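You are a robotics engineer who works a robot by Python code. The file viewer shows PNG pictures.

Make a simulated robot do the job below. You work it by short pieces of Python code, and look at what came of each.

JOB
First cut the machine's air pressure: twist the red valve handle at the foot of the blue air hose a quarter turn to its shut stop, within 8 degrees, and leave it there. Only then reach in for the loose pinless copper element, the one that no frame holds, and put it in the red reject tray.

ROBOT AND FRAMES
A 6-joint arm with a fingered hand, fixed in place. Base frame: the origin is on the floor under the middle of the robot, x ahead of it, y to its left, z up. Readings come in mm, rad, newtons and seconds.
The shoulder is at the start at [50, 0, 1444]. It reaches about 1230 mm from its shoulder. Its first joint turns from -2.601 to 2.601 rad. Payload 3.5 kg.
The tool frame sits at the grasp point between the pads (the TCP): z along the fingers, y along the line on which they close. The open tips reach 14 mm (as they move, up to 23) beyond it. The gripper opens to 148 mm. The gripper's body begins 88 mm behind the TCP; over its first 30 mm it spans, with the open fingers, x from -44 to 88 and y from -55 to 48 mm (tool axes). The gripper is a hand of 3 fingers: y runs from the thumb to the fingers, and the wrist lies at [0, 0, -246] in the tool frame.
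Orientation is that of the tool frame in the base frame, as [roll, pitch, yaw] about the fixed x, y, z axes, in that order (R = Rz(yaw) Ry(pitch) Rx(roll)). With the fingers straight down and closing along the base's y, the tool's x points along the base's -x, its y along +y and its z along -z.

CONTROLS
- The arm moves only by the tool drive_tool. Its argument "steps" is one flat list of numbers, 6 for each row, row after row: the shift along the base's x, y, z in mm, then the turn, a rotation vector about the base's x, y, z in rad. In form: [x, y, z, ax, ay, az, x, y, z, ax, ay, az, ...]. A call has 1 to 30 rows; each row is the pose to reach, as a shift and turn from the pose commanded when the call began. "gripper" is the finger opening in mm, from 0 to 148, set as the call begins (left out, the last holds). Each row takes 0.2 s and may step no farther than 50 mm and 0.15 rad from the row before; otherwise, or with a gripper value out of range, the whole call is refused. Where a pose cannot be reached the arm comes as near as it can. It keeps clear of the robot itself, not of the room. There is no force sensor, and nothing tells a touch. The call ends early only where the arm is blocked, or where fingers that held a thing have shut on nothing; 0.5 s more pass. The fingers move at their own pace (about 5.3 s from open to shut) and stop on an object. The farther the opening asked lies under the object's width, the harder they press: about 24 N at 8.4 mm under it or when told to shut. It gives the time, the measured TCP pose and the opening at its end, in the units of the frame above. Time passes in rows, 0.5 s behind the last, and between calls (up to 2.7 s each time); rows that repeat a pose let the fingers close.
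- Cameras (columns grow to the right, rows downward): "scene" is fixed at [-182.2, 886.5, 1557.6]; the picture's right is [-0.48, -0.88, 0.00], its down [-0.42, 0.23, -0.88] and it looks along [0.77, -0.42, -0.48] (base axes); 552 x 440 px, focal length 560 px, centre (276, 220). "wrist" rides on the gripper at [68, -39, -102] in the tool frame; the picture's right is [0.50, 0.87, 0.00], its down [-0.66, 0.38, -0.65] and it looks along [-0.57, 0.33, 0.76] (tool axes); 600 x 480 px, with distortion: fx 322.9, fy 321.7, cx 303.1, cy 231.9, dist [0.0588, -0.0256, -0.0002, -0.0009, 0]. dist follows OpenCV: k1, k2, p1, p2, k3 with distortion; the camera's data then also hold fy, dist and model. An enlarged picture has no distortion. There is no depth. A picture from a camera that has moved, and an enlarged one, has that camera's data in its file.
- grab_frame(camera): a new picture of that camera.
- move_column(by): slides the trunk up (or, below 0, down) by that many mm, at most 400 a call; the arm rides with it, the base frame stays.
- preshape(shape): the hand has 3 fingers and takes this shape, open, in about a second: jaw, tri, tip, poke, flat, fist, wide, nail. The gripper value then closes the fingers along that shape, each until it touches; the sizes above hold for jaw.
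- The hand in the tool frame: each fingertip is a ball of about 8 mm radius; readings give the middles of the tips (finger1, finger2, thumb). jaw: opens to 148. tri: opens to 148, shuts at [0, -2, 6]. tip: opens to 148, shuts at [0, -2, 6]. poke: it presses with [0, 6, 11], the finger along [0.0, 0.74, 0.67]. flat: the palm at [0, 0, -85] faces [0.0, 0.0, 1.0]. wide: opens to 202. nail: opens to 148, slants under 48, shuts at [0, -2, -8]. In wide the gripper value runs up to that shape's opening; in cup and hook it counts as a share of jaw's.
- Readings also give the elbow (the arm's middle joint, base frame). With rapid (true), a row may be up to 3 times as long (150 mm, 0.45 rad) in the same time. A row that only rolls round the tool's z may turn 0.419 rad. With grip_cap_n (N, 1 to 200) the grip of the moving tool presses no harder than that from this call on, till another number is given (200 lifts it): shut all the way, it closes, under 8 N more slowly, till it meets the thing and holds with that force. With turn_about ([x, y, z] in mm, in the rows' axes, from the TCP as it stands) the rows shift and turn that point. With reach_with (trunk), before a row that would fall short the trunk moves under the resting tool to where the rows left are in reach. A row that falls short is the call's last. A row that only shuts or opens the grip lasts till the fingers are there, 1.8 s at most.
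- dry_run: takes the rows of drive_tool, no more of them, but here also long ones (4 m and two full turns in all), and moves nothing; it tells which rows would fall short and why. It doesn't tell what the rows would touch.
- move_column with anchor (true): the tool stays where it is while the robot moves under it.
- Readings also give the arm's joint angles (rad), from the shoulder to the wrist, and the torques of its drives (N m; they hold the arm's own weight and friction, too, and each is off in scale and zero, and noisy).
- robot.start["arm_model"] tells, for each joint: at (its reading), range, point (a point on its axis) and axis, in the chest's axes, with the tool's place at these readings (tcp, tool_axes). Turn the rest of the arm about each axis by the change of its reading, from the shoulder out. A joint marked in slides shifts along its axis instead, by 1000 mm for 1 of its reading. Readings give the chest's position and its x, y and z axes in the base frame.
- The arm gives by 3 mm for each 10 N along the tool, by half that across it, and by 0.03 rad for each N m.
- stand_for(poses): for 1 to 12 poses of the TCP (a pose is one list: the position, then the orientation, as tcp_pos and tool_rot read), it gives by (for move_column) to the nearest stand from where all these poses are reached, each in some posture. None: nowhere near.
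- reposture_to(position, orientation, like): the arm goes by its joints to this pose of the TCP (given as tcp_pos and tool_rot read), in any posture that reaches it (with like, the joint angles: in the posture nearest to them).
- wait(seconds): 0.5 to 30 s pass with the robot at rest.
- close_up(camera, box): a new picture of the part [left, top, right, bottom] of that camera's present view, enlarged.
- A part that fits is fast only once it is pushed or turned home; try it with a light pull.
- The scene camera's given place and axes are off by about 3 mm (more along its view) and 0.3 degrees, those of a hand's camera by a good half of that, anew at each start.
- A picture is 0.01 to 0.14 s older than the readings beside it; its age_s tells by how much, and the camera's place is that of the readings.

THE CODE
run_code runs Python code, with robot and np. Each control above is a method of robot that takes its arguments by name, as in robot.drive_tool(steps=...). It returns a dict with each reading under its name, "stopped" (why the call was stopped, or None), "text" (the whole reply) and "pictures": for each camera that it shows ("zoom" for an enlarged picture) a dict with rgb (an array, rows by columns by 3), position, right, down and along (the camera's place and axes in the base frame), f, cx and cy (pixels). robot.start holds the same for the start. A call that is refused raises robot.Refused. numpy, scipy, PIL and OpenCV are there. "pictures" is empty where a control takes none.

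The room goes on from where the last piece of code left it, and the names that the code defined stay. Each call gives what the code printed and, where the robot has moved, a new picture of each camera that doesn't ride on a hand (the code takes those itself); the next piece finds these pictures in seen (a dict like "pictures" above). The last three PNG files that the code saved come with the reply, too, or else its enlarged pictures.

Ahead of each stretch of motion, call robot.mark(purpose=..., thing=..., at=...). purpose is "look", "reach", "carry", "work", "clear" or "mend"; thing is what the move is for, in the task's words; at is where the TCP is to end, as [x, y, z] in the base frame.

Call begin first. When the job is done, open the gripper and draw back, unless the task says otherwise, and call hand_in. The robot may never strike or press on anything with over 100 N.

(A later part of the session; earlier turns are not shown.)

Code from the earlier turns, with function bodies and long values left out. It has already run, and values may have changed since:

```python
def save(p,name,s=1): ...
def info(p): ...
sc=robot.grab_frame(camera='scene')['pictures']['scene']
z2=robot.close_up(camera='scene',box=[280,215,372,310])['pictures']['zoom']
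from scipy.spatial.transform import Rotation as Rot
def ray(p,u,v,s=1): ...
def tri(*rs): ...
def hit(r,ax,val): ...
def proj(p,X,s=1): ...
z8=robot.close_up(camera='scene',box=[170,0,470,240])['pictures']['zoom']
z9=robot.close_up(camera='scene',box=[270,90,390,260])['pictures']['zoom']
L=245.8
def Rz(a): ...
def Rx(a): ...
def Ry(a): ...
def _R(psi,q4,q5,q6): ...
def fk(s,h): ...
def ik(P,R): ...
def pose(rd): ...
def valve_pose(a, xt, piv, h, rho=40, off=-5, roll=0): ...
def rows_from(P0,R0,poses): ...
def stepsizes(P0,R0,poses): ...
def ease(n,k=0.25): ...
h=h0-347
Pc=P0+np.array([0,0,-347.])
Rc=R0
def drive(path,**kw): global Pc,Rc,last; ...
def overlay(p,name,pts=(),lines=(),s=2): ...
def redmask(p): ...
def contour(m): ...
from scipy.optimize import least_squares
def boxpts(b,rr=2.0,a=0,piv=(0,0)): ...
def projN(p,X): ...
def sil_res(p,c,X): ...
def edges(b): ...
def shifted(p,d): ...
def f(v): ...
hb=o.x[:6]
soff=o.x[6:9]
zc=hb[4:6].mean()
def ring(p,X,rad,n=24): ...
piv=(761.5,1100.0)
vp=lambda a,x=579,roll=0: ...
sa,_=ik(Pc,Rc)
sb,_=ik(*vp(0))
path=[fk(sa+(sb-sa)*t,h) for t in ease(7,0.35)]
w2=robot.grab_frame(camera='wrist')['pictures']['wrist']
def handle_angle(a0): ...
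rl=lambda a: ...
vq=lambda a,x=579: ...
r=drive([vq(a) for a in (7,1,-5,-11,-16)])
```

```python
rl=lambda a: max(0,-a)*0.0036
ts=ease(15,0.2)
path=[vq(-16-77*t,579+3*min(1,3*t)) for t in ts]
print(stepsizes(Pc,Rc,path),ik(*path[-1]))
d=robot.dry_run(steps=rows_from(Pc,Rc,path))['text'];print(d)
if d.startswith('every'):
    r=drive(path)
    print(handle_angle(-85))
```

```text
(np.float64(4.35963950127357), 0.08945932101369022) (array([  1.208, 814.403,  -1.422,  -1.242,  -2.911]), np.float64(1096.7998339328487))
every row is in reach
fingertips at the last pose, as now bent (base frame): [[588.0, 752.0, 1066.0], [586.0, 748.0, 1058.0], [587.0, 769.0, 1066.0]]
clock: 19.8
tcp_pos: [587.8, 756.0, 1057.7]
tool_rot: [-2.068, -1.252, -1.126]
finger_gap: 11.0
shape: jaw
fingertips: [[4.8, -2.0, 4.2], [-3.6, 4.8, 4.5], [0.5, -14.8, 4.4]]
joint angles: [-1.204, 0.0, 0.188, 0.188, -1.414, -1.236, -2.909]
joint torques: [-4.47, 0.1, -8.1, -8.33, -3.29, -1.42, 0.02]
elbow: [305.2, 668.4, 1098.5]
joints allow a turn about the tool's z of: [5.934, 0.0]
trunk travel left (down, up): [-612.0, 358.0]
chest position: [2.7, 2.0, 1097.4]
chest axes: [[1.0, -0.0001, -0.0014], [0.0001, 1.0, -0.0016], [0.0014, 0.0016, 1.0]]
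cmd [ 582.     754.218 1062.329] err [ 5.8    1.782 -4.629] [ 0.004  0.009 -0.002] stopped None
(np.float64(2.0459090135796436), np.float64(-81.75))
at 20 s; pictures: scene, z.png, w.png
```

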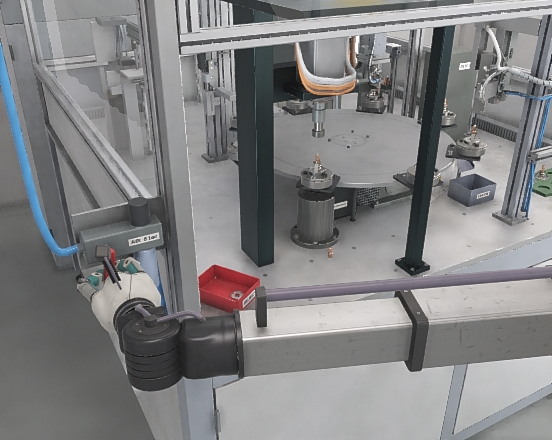

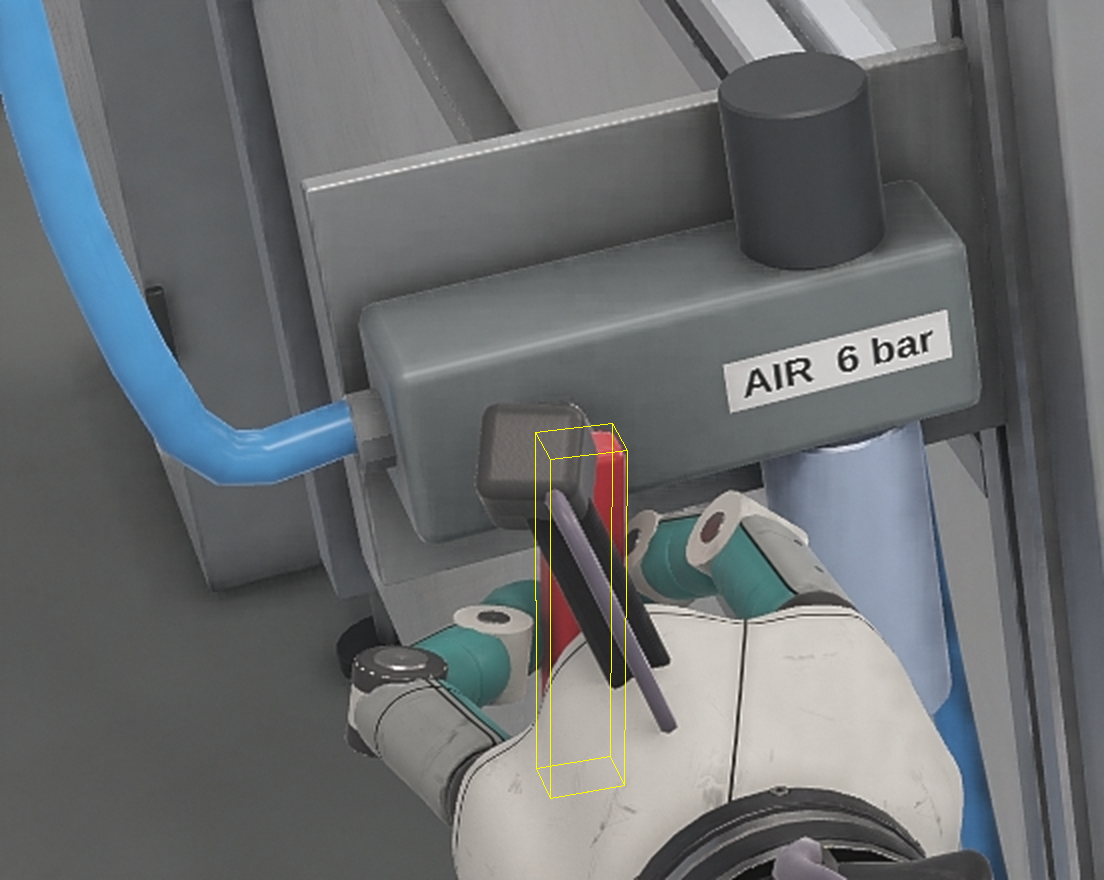

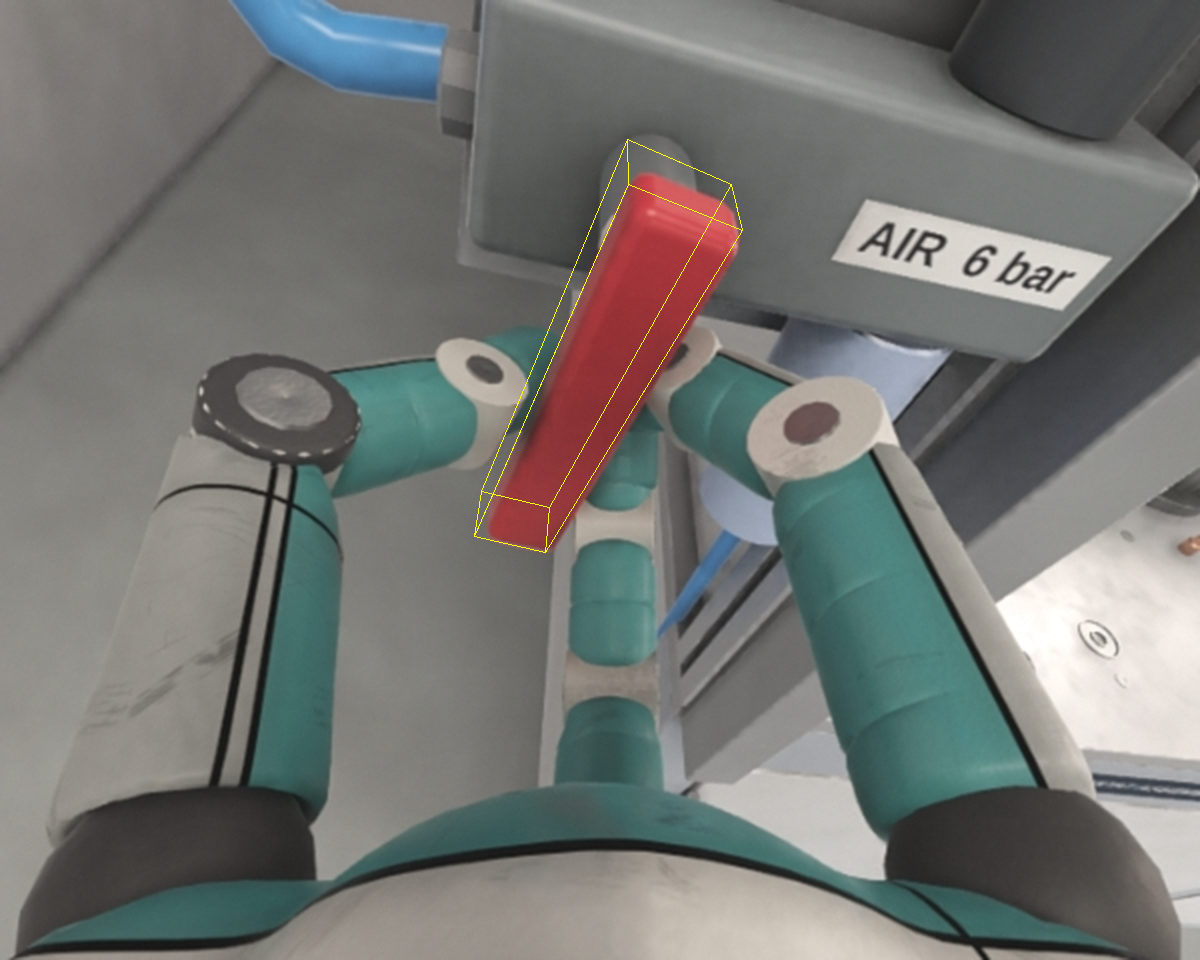

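```python
def wrist_angle(a0,box=[190,50,450,300]):
    p=robot.close_up(camera='wrist',box=box)['pictures']['zoom'];c=contour(redmask(p))
    def f(v):
        X=boxpts(hb,3,np.radians(v[0]),(762,zc))+v[1:4]
        return np.r_[sil_res(p,c,X),0.05*v[1:4]]
    o=least_squares(f,[a0,0,0,0],loss='soft_l1',f_scale=0.3);oo=np.array([0,762,zc]);a=np.radians(o.x[0])
    ed=[(Rx(a)@(np.array(A)-oo)+oo+o.x[1:4],Rx(a)@(np.array(B)-oo)+oo+o.x[1:4]) for A,B in edges(hb)]
    P,R=pose(last);tips=[P+R@np.array(t) for t in last['fingertips']]
    overlay(p,'wa.png',lines=ed,pts=tips+[P])
    return o.x,np.std(o.fun)
print(wrist_angle(-85))
w4=robot.grab_frame(camera='wrist')['pictures']['wrist']
print([hit(ray(w4,*uv,2),0,610) for uv in [(868,199),(1111,257),(1062,310),(832,261)]])
wc=robot.close_up(camera='wrist',box=[500,240,600,350])['pictures']['zoom'];save(wc,'wc.png')
```

```text
(array([-82.304,   0.534,  -1.912,  -2.213]), np.float64(0.6211119055082239))
[array([ 610.   ,  721.599, 1104.455]), array([ 610.   ,  671.658, 1104.529]), array([ 610.   ,  671.362, 1092.323]), array([ 610.   ,  721.591, 1091.905])]
at 20 s; pictures: wa.png, wc.png
```

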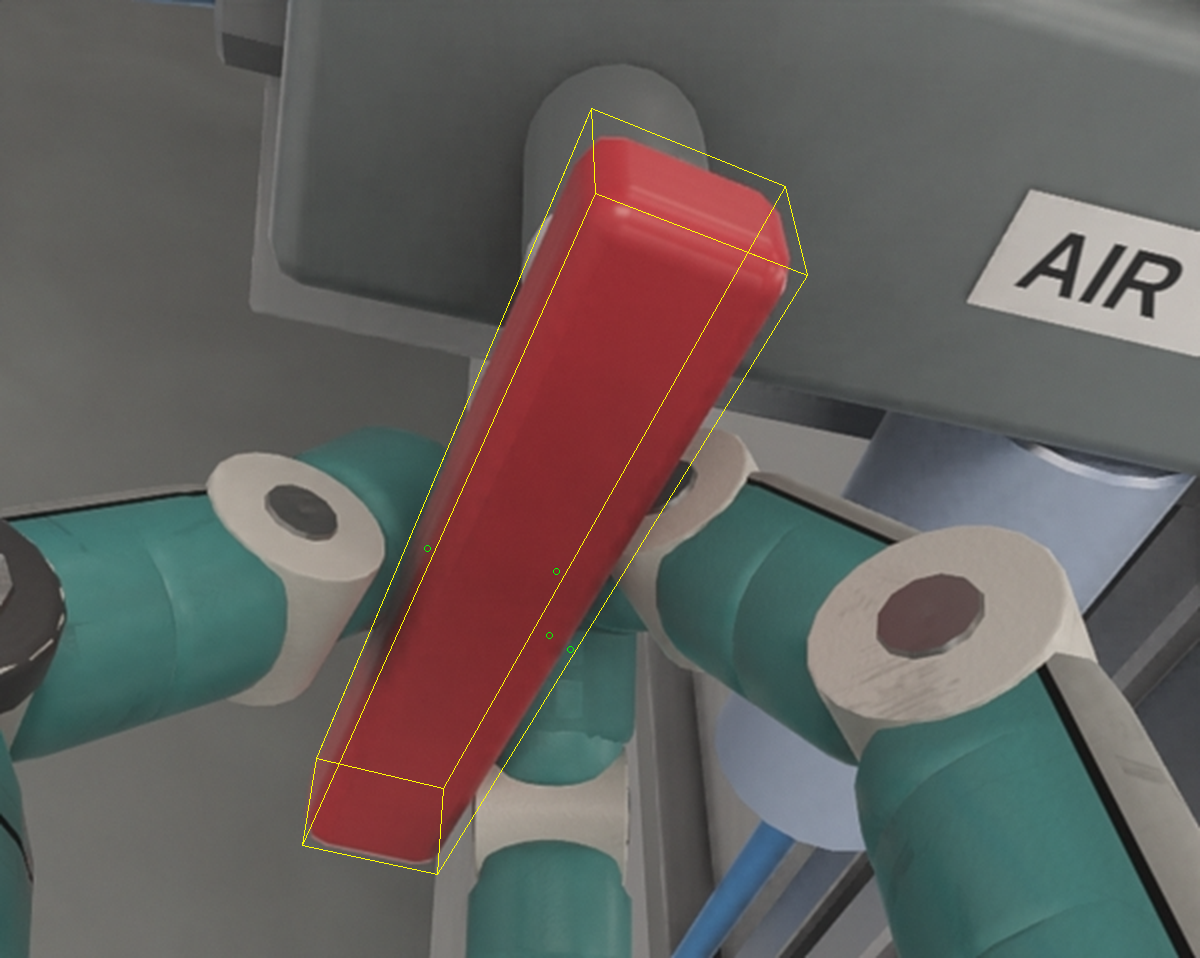

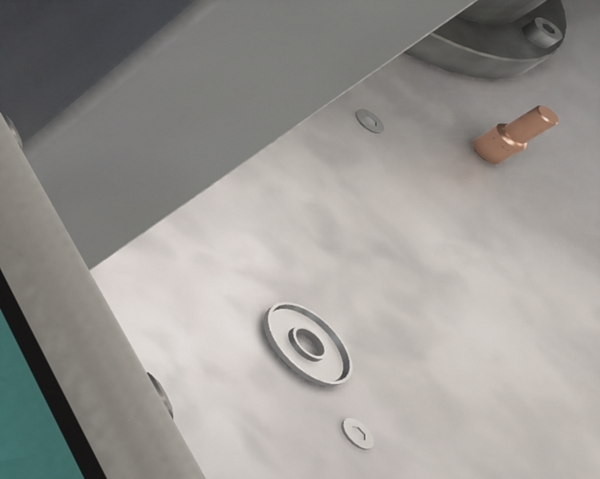

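```python
sa,_=ik(Pc,Rc)
sb,_=ik(*valve_pose(np.radians(-104.5),584,piv,h,rho=41,off=-5.3));sb[4]=-2.92
path=[fk(sa+(sb-sa)*t,h) for t in (0.3,0.65,0.9,1)]
print(path[-1][0])
robot.mark(purpose='work',thing='red valve handle',at=[float(v) for v in path[-1][0]])
r=drive(path)
print(handle_angle(-88));print(wrist_angle(-88))
```

```text
[ 584.     746.103 1061.632]
clock: 21.1
tcp_pos: [589.4, 751.2, 1059.2]
tool_rot: [-2.089, -1.267, -1.134]
finger_gap: 11.1
shape: jaw
fingertips: [[3.8, -4.8, 1.4], [0.9, 6.5, 2.2], [0.5, -14.8, 4.4]]
joint angles: [-1.203, 0.0, 0.19, 0.19, -1.417, -1.267, -2.922]
joint torques: [-2.45, 0.09, -9.82, -10.11, -2.26, -1.88, 0.11]
elbow: [310.3, 671.6, 1100.4]
joints allow a turn about the tool's z of: [5.934, 0.0]
trunk travel left (down, up): [-612.0, 358.0]
chest position: [2.5, 1.8, 1097.5]
chest axes: [[1.0, 0.0, -0.0012], [0.0, 1.0, -0.0014], [0.0012, 0.0014, 1.0]]
cmd [ 584.     746.103 1061.632] err [ 5.4    5.097 -2.432] [0.    0.005 0.002] stopped None
(np.float64(8.152502372786275), np.float64(-89.25))
(array([-90.067,  -0.578,  -2.843,  -3.642]), np.float64(0.41515378056259683))
at 21 s; pictures: scene, z.png, w.png, wa.png
```

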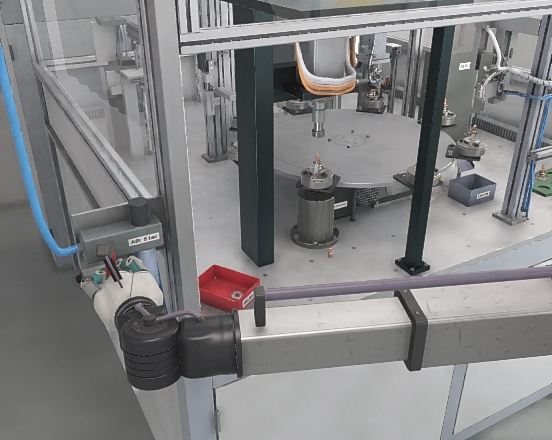

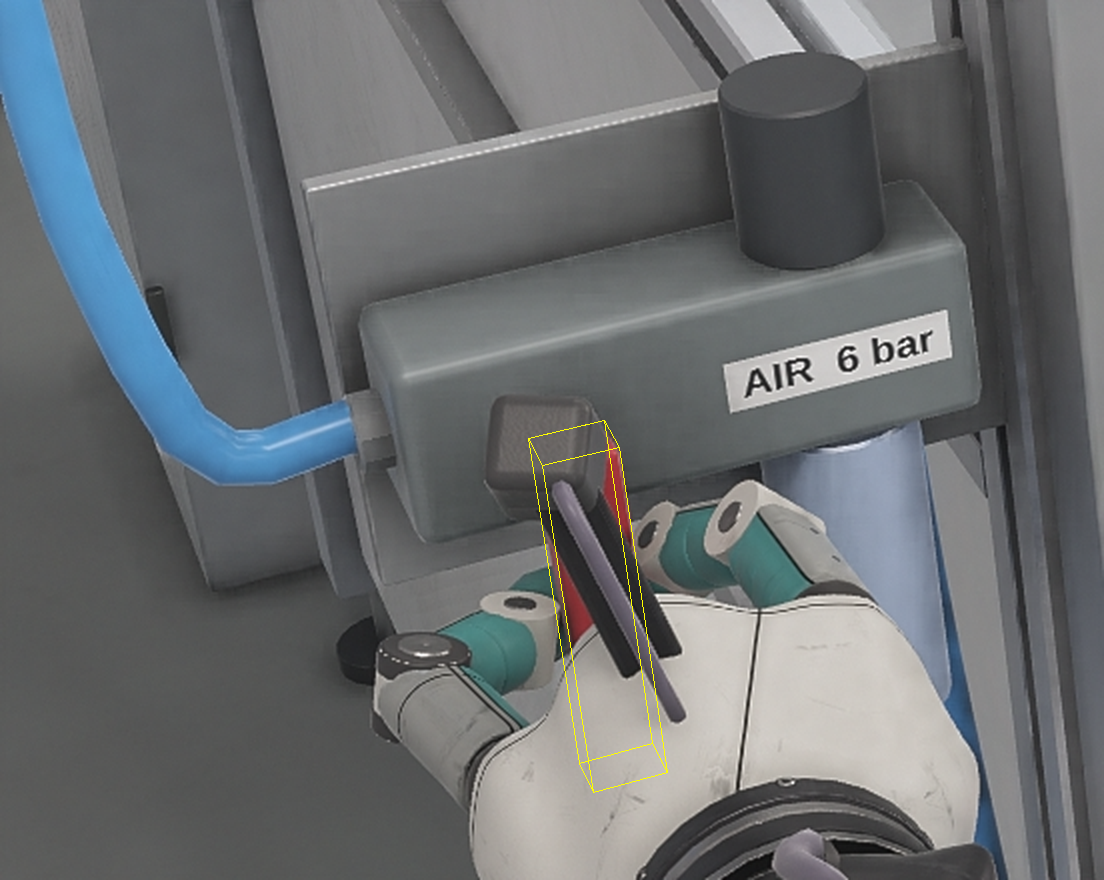

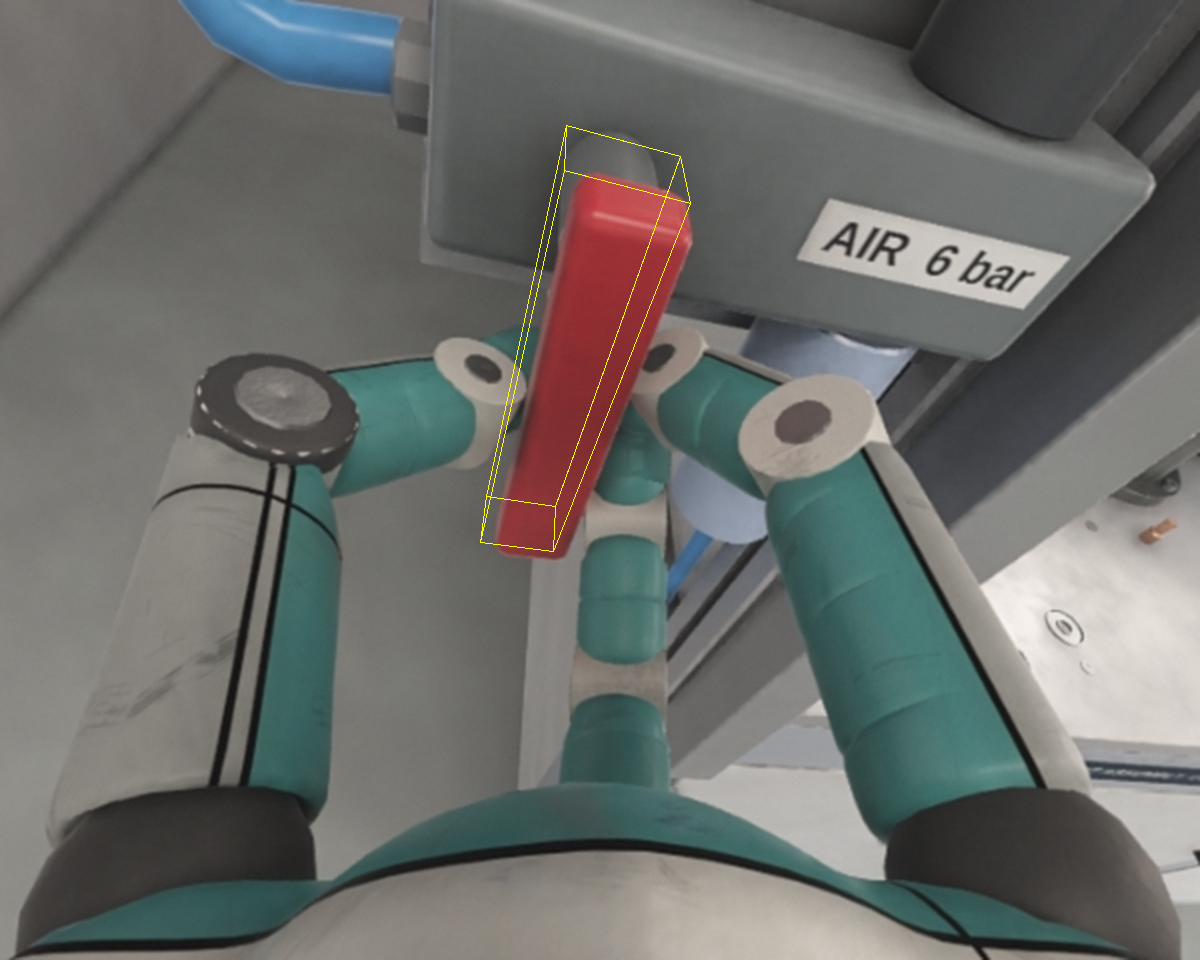

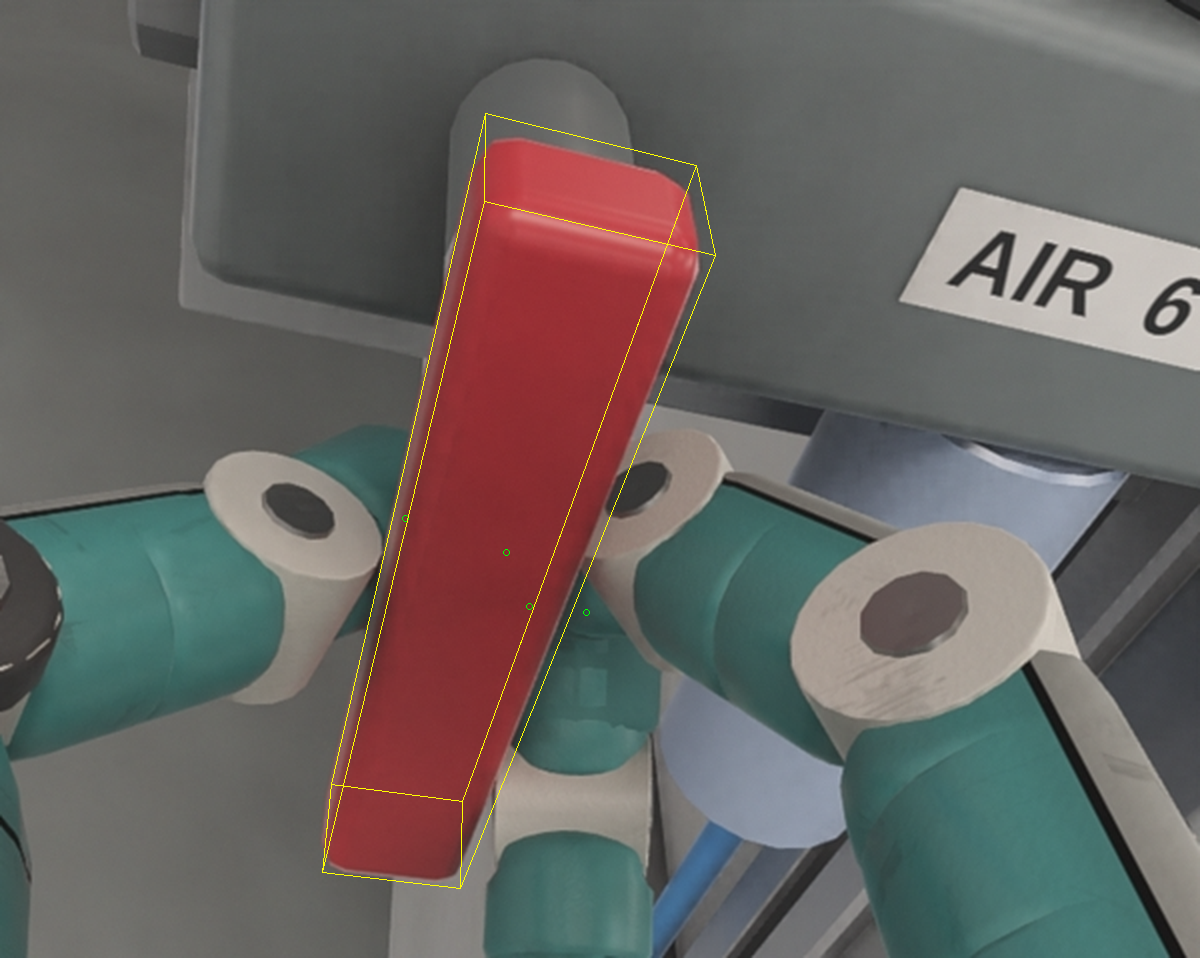

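```python
robot.mark(purpose='clear',thing='red valve handle',at=[520,746,1061])
r=drive([(Pc,Rc)],gripper=62)
print(wrist_angle(-88))
wc=robot.close_up(camera='wrist',box=[490,230,600,350])['pictures']['zoom'];save(wc,'wc.png',2)
w5=robot.grab_frame(camera='wrist')['pictures']['wrist'];save(w5,'w.png',2)
P,R=pose(last);print([P+R@np.array(t) for t in last['fingertips']])
```

```text
clock: 23.6
tcp_pos: [584.3, 745.9, 1062.2]
tool_rot: [-2.075, -1.265, -1.148]
finger_gap: 62.4
shape: jaw
fingertips: [[33.0, 19.0, 5.9], [-33.0, 19.7, 5.4], [-0.5, -39.4, 5.8]]
joint angles: [-1.206, 0.0, 0.187, 0.187, -1.419, -1.271, -2.92]
joint torques: [-0.34, 0.09, 0.07, 0.18, -0.99, 0.03, 0.06]
elbow: [304.6, 667.9, 1097.0]
joints allow a turn about the tool's z of: [5.934, 0.0]
trunk travel left (down, up): [-612.0, 358.0]
chest position: [-0.0, -0.0, 1096.8]
chest axes: [[1.0, -0.0001, 0.0], [0.0001, 1.0, -0.0002], [0.0, 0.0002, 1.0]]
cmd [ 584.     746.103 1061.632] err [ 0.3   -0.203  0.568] [0.004 0.002 0.001] stopped None
(array([-90.075,   0.36 ,  -3.101,  -2.187]), np.float64(0.15726139005165993))
[array([ 592.341,  718.248, 1087.803]), array([ 583.626,  735.726, 1024.753]), array([ 593.826,  783.494, 1071.265])]
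at 24 s; pictures: scene, wa.png, wc.png, w.png
```

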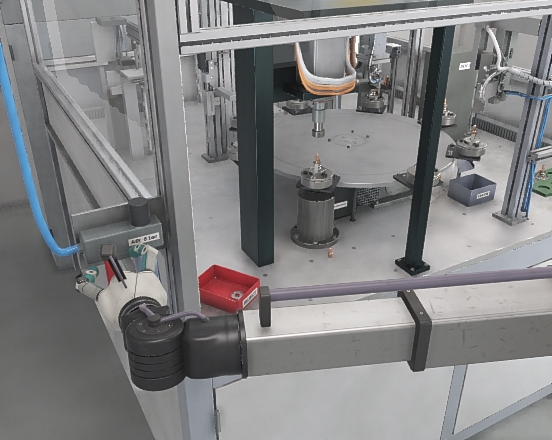

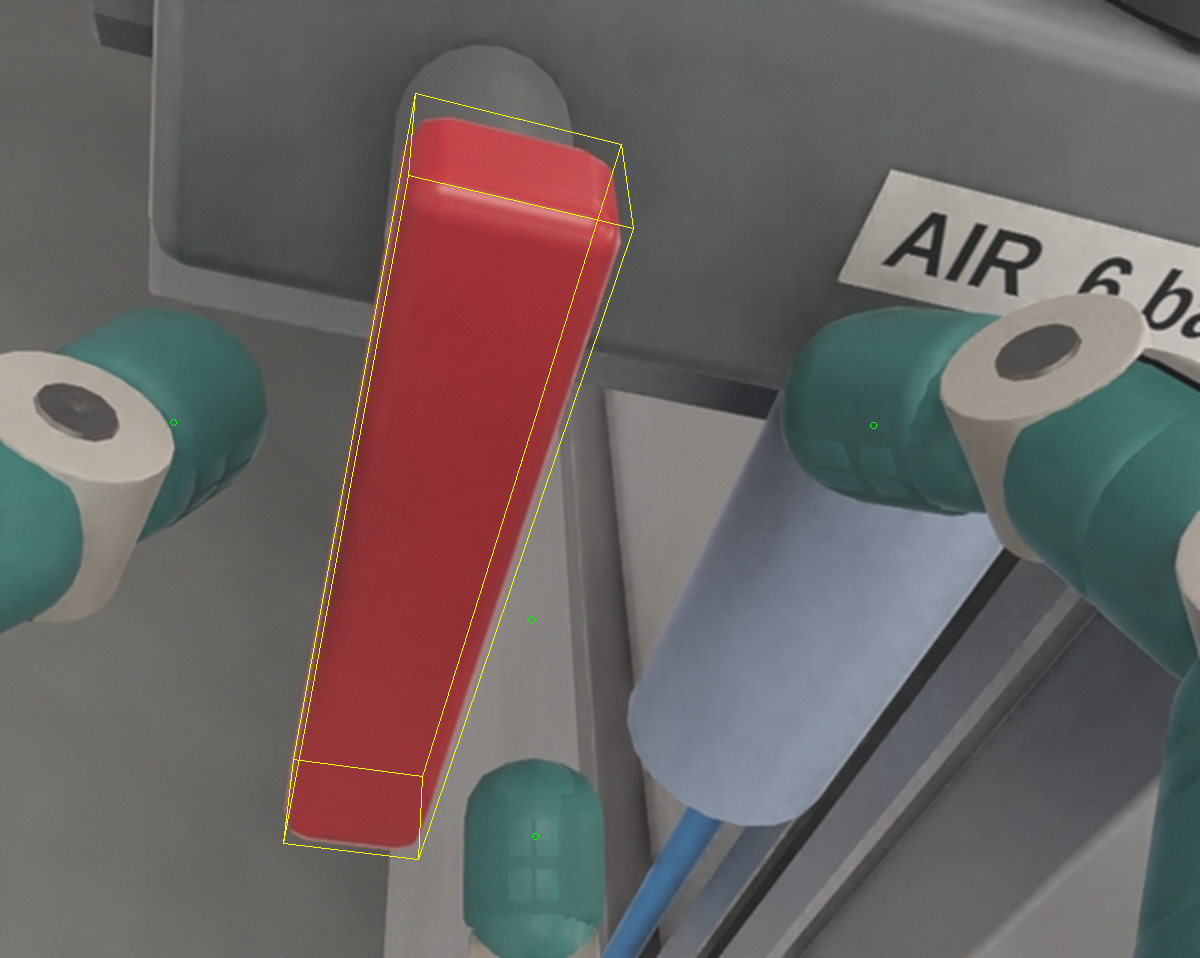

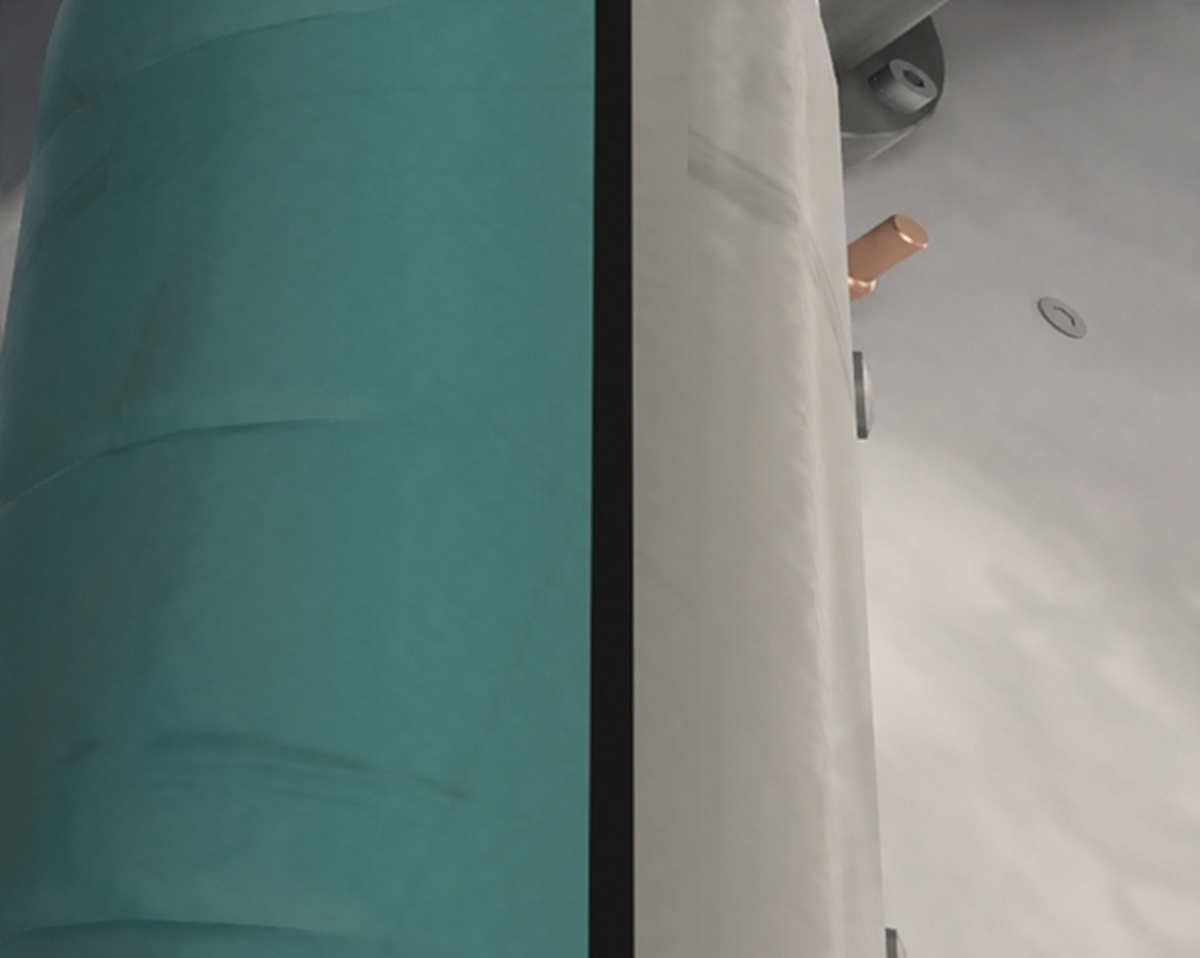

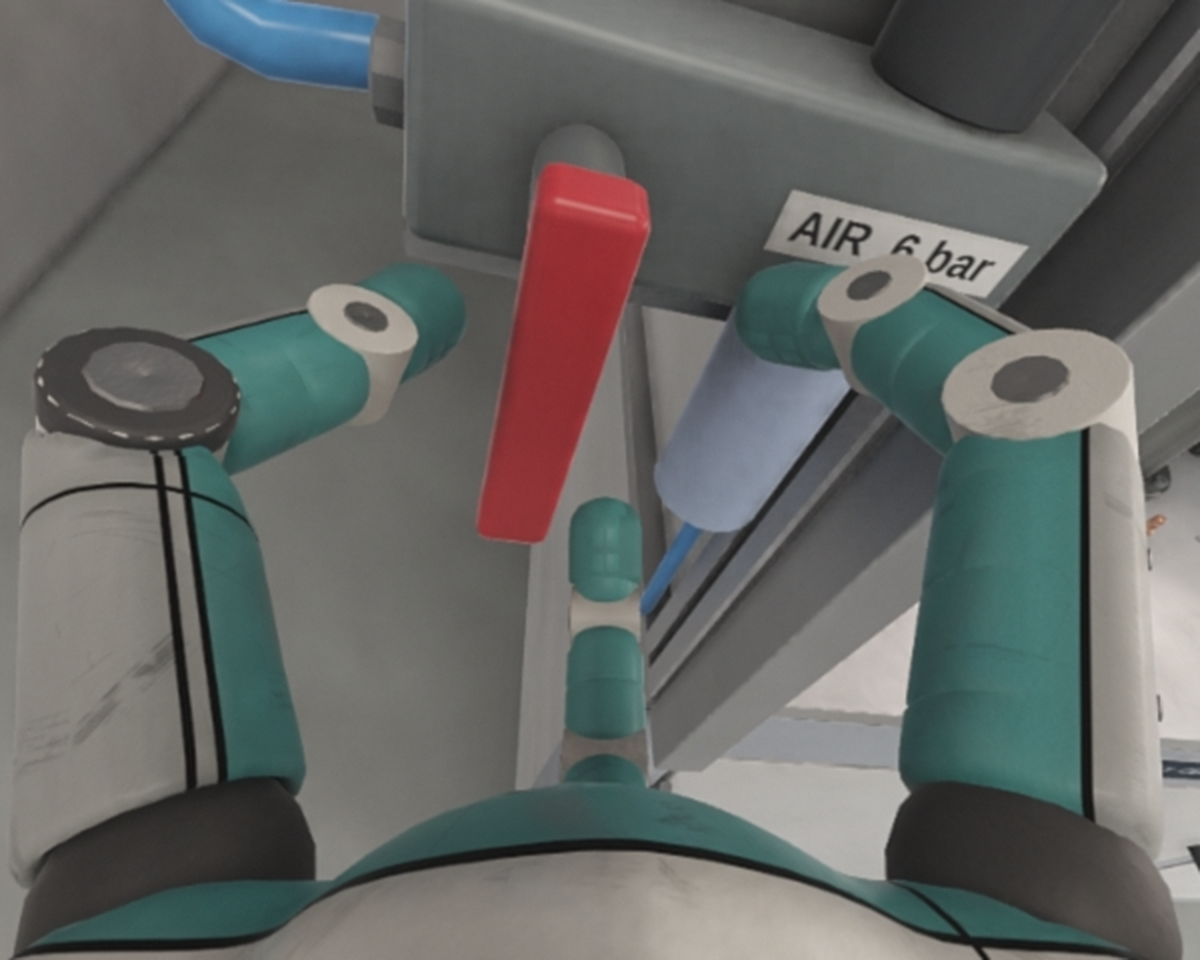

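```python
np.set_printoptions(precision=1,suppress=True)
print('cu top',tri(ray(z2,594,303,2),ray(wc,911,230,2)))
print('screw',tri(ray(z2,810,305,2),ray(wc,1062,317,2)))
print('bolt',tri(ray(z2,628,191,2),ray(wc,914,77,2)))
def onaxis(r,xy):
    o,d=r;t=((np.array(xy)-o[:2])@d[:2])/(d[:2]@d[:2]);return o+t*d
cu=hit(ray(z2,590,386,2),2,789);print(cu,onaxis(ray(z2,594,303,2),cu[:2]),onaxis(ray(z2,592,352,2),cu[:2]))
dep=(cu-z2['position'])@z2['along'];print('dia',np.array([43,46,31])/2*dep/z2['f'])
bl=[hit(ray(z2,*uv,2),2,808) for uv in [(278,188),(457,241),(628,191),(276,95)]];print(bl)
ax=(bl[2]+bl[3])[:2]/2;print('axis',ax)
dep=(np.r_[ax,800]-z2['position'])@z2['along'];print('flange dia',456/2*dep/z2['f'],'cyl',335/2*dep/z2['f'])
for n,uv in [('anvil top',(481,535)),('nest bottom',(483,478)),('nest top',(484,436)),('elem top',(487,330)),('ram bot',(491,236)),('ram top',(499,45))]:
    print(n,onaxis(ray(z9,*uv,2),ax))
zn=onaxis(ray(z9,483,478,2),ax)[2]
print('plate',[hit(ray(z9,*uv,2),2,zn) for uv in [(376,492),(563,522),(607,447)]])
for zz in (1170,1190):
    print('upper plate',[hit(ray(z8,*uv,2),2,zz) for uv in [(490,367),(697,336),(417,333)]])
print('post2',[hit(ray(sc,*uv,2),2,797) for uv in [(790,521),(822,545),(858,531)]])
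z11=robot.close_up(camera='scene',box=[380,200,480,290])['pictures']['zoom'];save(z11,'z11.png',2)
z12=robot.close_up(camera='scene',box=[60,230,290,410])['pictures']['zoom'];save(z12,'z12.png',2)
z13=robot.close_up(camera='scene',box=[400,80,552,230])['pictures']['zoom'];save(z13,'z13.png',2)
```

```text
cu top (array([815.3, 186.3, 824.2]), [1.0, 1.0])
screw (array([822.1, 107.3, 796.9]), [0.9, 0.9])
bolt (array([872.7, 136.4, 816.8]), [1.1, 1.1])
[824.9 179.3 789. ] [825.  179.4 816. ] [824.9 179.3 800.1]
dia [12.  12.8  8.6]
[array([933.2, 216.7, 808. ]), array([882.8, 187.2, 808. ]), array([883.3, 128.7, 808. ]), array([981.5, 189. , 808. ])]
axis [932.4 158.8]
flange dia 134.40922203519975 cyl 98.74361706533315
anvil top [932.4 158.9 919.8]
nest bottom [932.5 159.  951.6]
nest top [932.6 159.3 974.5]
elem top [ 932.9  159.7 1031. ]
ram bot [ 932.8  159.5 1079.4]
ram top [ 932.6  159.2 1173. ]
plate [array([943.8, 214.7, 951.6]), array([870.2, 152.3, 951.6]), array([934.4,  82.6, 951.6])]
upper plate [array([ 950.5,  195.3, 1170. ]), array([ 946.1,   31.5, 1170. ]), array([1045.1,  197.4, 1170. ])]
upper plate [array([ 892.,  231., 1190.]), array([ 887.8,   75.6, 1190. ]), array([ 981.8,  233. , 1190. ])]
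post2 [array([721.9,  52.9, 797. ]), array([660.5,  53.5, 797. ]), array([663.3,  -6.5, 797. ])]
at 24 s; pictures: z11.png, z12.png, z13.png
```

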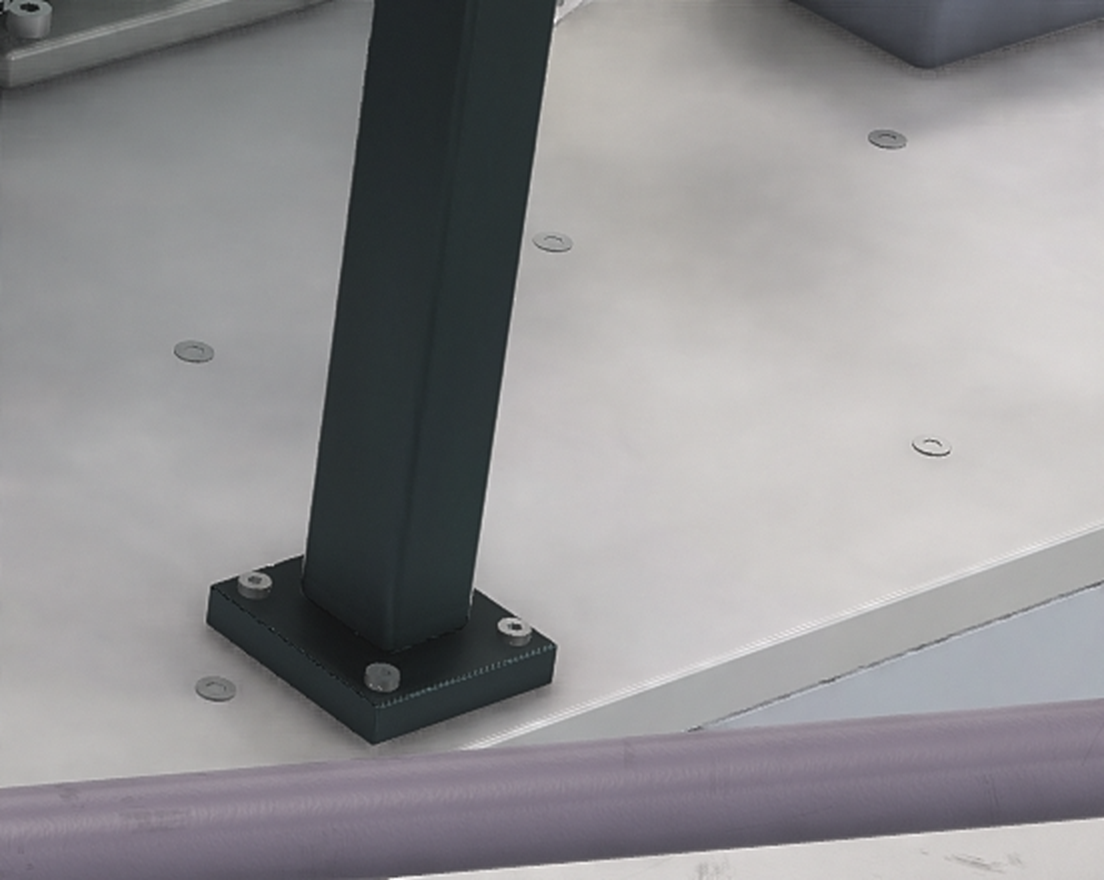

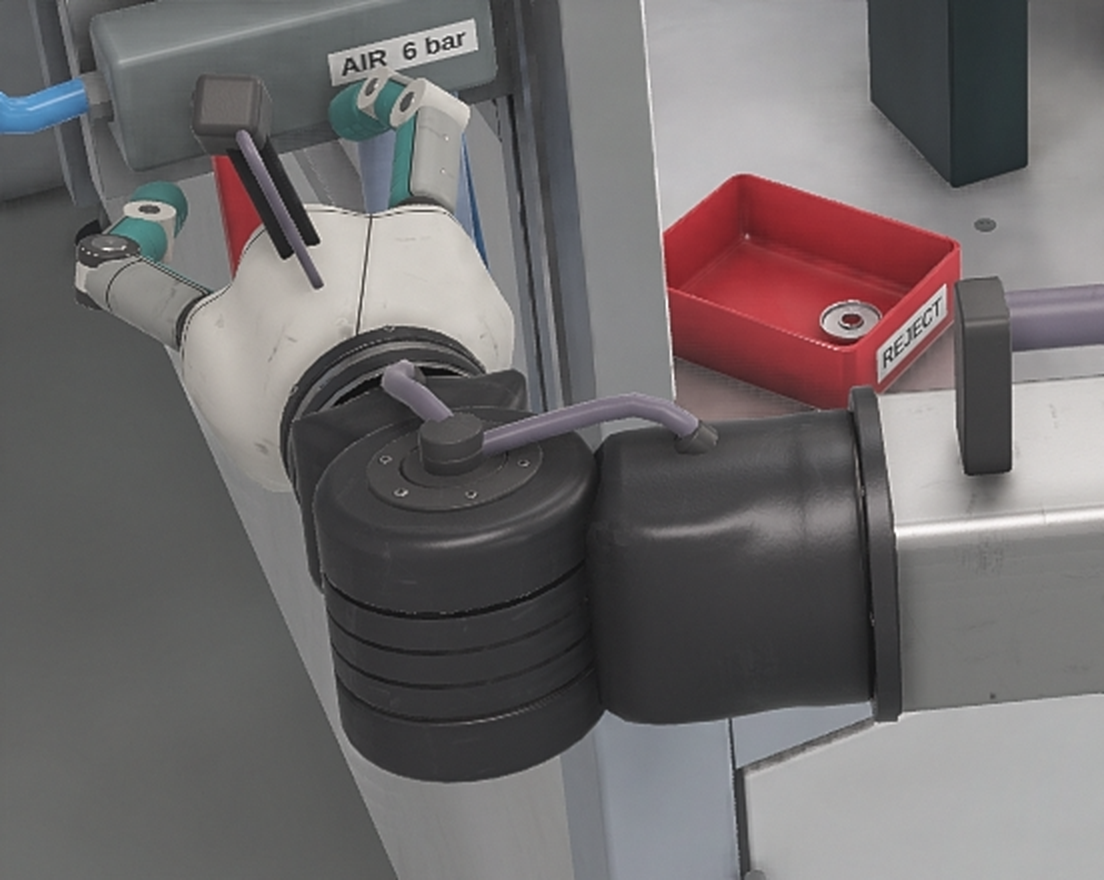

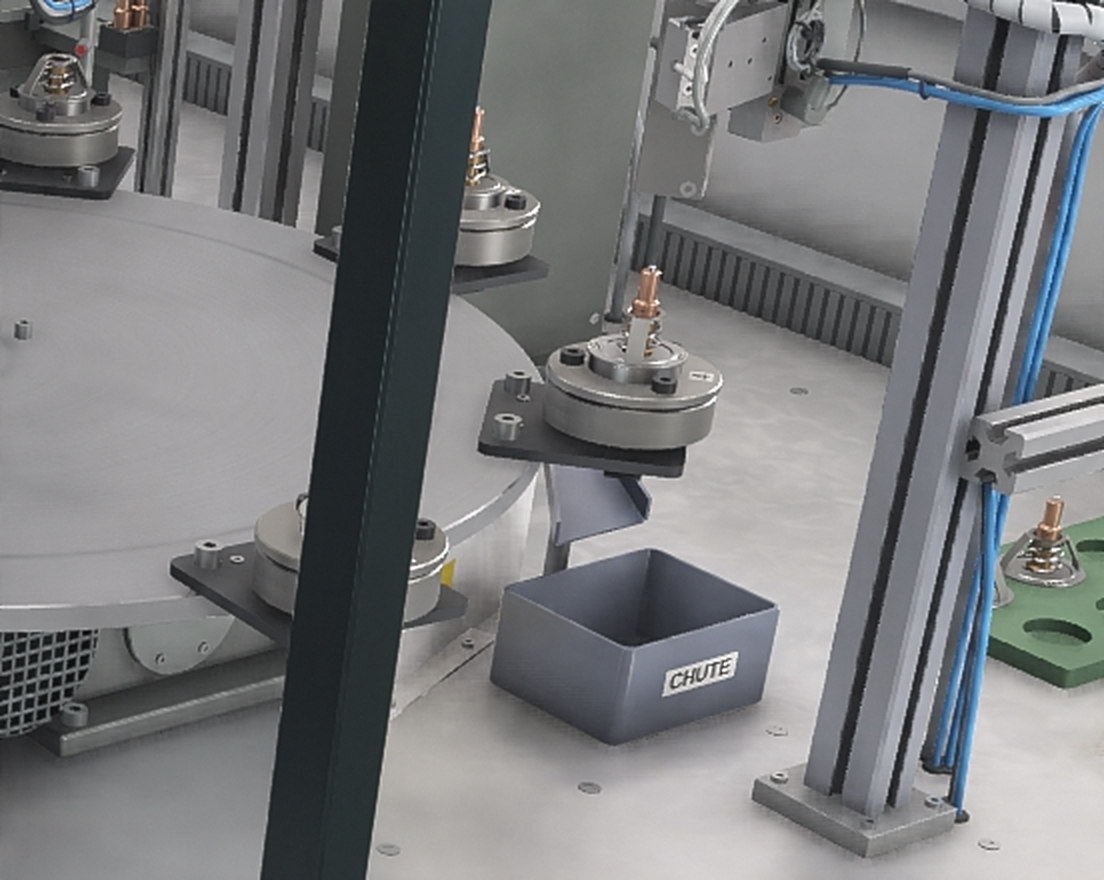

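```python
path=[(Pc+np.array([-65.,0,0])*t,Rc) for t in ease(5,0.35)]
r=drive(path)
print(handle_angle(-88))
# obstacle model
boxes={'table':(638,2000,-900,645,0,792),'post':(604,690,595,650,765,2000),'bar':(640,700,570,600,800,1400),'valve':(574,660,650,850,985,1160),
'dpost':(670,712,5,45,789,1500),'col':(858,970,315,370,789,1500),'guard':(600,660,-900,650,1365,2000),'head':(850,1000,60,245,1175,1500)}
def dbox(X,b):
    lo=np.array(b[0::2]);hi=np.array(b[1::2]);return np.linalg.norm(np.maximum(0,np.maximum(lo-X,X-hi)),axis=1)
def dcyl(X,c,rad,z0,z1):
    return np.hypot(np.maximum(0,np.linalg.norm(X[:,:2]-c,axis=1)-rad),np.maximum(0,np.maximum(z0-X[:,2],X[:,2]-z1)))
def dobox(X,o,ang,b): return dbox((X-np.r_[o,0])@Rz(ang),b)
def spheres(P,R,op):
    rt=op/2+8;S=[]
    for az in (30,150,270):
        e=np.array([np.cos(np.radians(az)),np.sin(np.radians(az)),0]);Z=np.array([0,0,1.])
        for rr,zz,ra in [(rt,6,10),(rt+10,-8,11),(rt/2+27,-22,11),(rt/2+37,-38,13),(rt/4+37,-62,13),(37,-88,14),(32,-110,18)]: S.append((rr*e+zz*Z,ra))
    S+=[(np.array([68,-39,-102.]),20),(np.array([0,0,-115.]),42),(np.array([0,0,-160.]),38),(np.array([0,0,-200.]),50),(np.array([0,0,-246.]),66)]
    X=[P+R@c for c,_ in S];ra=[a for _,a in S];W=P-L*R[:,2];sh=np.array([50,0,W[2]])
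    for t in np.linspace(0,0.95,25): X.append(sh+(W-sh)*t);ra.append(55)
    return np.array(X),np.array(ra)
dsh=np.array([-3,2.])
def clear(path,op):
    out={}
    for P,R in path:
        X,ra=spheres(P,R,op)
        ds={k:dbox(X,b) for k,b in boxes.items()}
        ds['anvil']=dcyl(X,ax+dsh,50,789,980);ds['flange']=dcyl(X,ax+dsh,68,789,810);ds['ram']=dcyl(X,ax+dsh,20,980,1180)
        ds['plate']=dobox(X,np.array([870,152.])+dsh,np.radians(-48),(0,100,0,100,940,958))
        ds['tray']=dobox(X,np.array([766,408.]),np.radians(33),(0,135,0,105,789,832))
        for k,v in ds.items(): out[k]=min(out.get(k,1e9),round(float((v-ra).min())))
    return out
def Rgrasp(camaz,tilt,leanaz):
    Rd=Rz(np.radians(camaz+150))@np.diag([-1.,1,-1])
    la=np.radians(leanaz);return Rot.from_rotvec(np.radians(tilt)*np.array([-np.sin(la),np.cos(la),0])).as_matrix()@Rd
Rg=Rgrasp(229,12,169);zg=h+L*Rg[2,2];print(Rg[:,2]*100,zg)
for zz in (814,zg,880): print(zz,clear([(np.array([821,181,zz]),Rg)],34))
Ppre=np.array([780,190,zg]);se,_=ik(Ppre,Rg);sa,_=ik(Pc,Rc);print(sa*[57.3,1,57.3,57.3,57.3],se*[57.3,1,57.3,57.3,57.3])
Wa=(Pc-L*Rc[:,2])[:2];We=(Ppre-L*Rg[:,2])[:2]
def bez(pts,t):
    pts=[np.array(p,float) for p in pts]
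    while len(pts)>1: pts=[a+(b-a)*t for a,b in zip(pts,pts[1:])]
    return pts[0]
ctrl=[Wa,Wa+[0,-260],We+[-300,50],We]
def tpose(t):
    W=bez(ctrl,t);u=min(1,t/0.9);u=0.5*u+0.5*(3*u*u-2*u**3)
    s=sa+(se-sa)*u;s[0]=np.arctan2(W[1],W[0]-50);s[1]=np.hypot(W[1],W[0]-50);return fk(s,h)
path=[tpose(t) for t in ease(30,0.2)]
print(np.array([p for p,_ in path]));print(stepsizes(Pc,Rc,path),clear(path,50))
print(robot.dry_run(steps=rows_from(Pc,Rc,path))['text'])
```

```text
clock: 24.9
tcp_pos: [518.1, 747.5, 1061.5]
tool_rot: [-2.082, -1.266, -1.143]
finger_gap: 62.4
shape: jaw
fingertips: [[33.0, 19.0, 5.9], [-33.0, 19.7, 5.4], [-0.5, -39.4, 5.8]]
joint angles: [-1.281, 0.0, 0.178, 0.178, -1.421, -1.347, -2.908]
joint torques: [0.06, 0.09, 0.24, 0.5, -0.92, -0.04, 0.05]
elbow: [248.7, 664.7, 1097.0]
joints allow a turn about the tool's z of: [5.76, 0.0]
trunk travel left (down, up): [-612.0, 358.0]
chest position: [-0.1, 0.1, 1096.8]
chest axes: [[1.0, 0.0, 0.0001], [0.0, 1.0, -0.0002], [-0.0001, 0.0002, 1.0]]
cmd [ 519.   746.1 1061.6] err [-0.9  1.4 -0.1] [ 0.  0. -0.] stopped None
(np.float64(24.81884306705816), np.float64(-90.25))
[ 20.4  -4.  -97.8] 856.3711536724793
814 {'table': 1, 'post': 346, 'bar': 320, 'valve': 406, 'dpost': 60, 'col': 83, 'guard': 256, 'head': 78, 'anvil': 38, 'flange': 21, 'ram': 75, 'plate': 35, 'tray': 192}
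856.3711536724793 {'table': 43, 'post': 346, 'bar': 320, 'valve': 406, 'dpost': 60, 'col': 83, 'guard': 213, 'head': 45, 'anvil': 38, 'flange': 43, 'ram': 73, 'plate': 35, 'tray': 202}
880 {'table': 67, 'post': 346, 'bar': 320, 'valve': 406, 'dpost': 60, 'col': 83, 'guard': 190, 'head': 30, 'anvil': 38, 'flange': 64, 'ram': 72, 'plate': 33, 'tray': 210}
[  73.5  794.4  -81.6  -77.2 -166.6] [ 16.4 708.6  -5.6 -79.4 -92.1]
[[ 518.9  743.2 1061. ]
 [ 518.6  734.3 1059.1]
 [ 518.4  719.6 1055.6]
 [ 518.2  698.7 1050.2]
 [ 518.4  671.8 1042.5]
 [ 519.   638.8 1031.9]
 [ 520.2  602.6 1019.1]
 [ 521.6  566.6 1005.3]
 [ 523.1  530.9  990.9]
 [ 524.6  495.9  976.2]
 [ 526.2  461.9  961.4]
 [ 528.   429.2  946.9]
 [ 530.   398.2  933. ]
 [ 532.6  369.4  919.9]
 [ 536.3  343.   907.8]
 [ 541.3  319.2  897. ]
 [ 548.3  298.4  887.5]
 [ 557.6  280.3  879.5]
 [ 569.6  265.   872.8]
 [ 584.7  252.2  867.5]
 [ 603.   241.4  863.4]
 [ 624.5  232.4  860.4]
 [ 649.2  224.8  858.3]
 [ 676.9  218.1  856.9]
 [ 705.7  210.4  856.4]
 [ 731.7  201.9  856.4]
 [ 752.5  196.2  856.4]
 [ 767.7  192.6  856.4]
 [ 776.9  190.6  856.4]
 [ 780.   190.   856.4]]
(np.float64(38.57431758078251), 0.15548097963520596) {'table': 42, 'post': 56, 'bar': 90, 'valve': 32, 'dpost': 70, 'col': 85, 'guard': 202, 'head': 77, 'anvil': 77, 'flange': 72, 'ram': 114, 'plate': 74, 'tray': 159}
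every row is in reach
fingertips at the last pose, as now bent (base frame): [[745.0, 197.0, 842.0], [806.0, 220.0, 854.0], [794.0, 153.0, 854.0]]
at 25 s; pictures: scene, z.png, w.png
```

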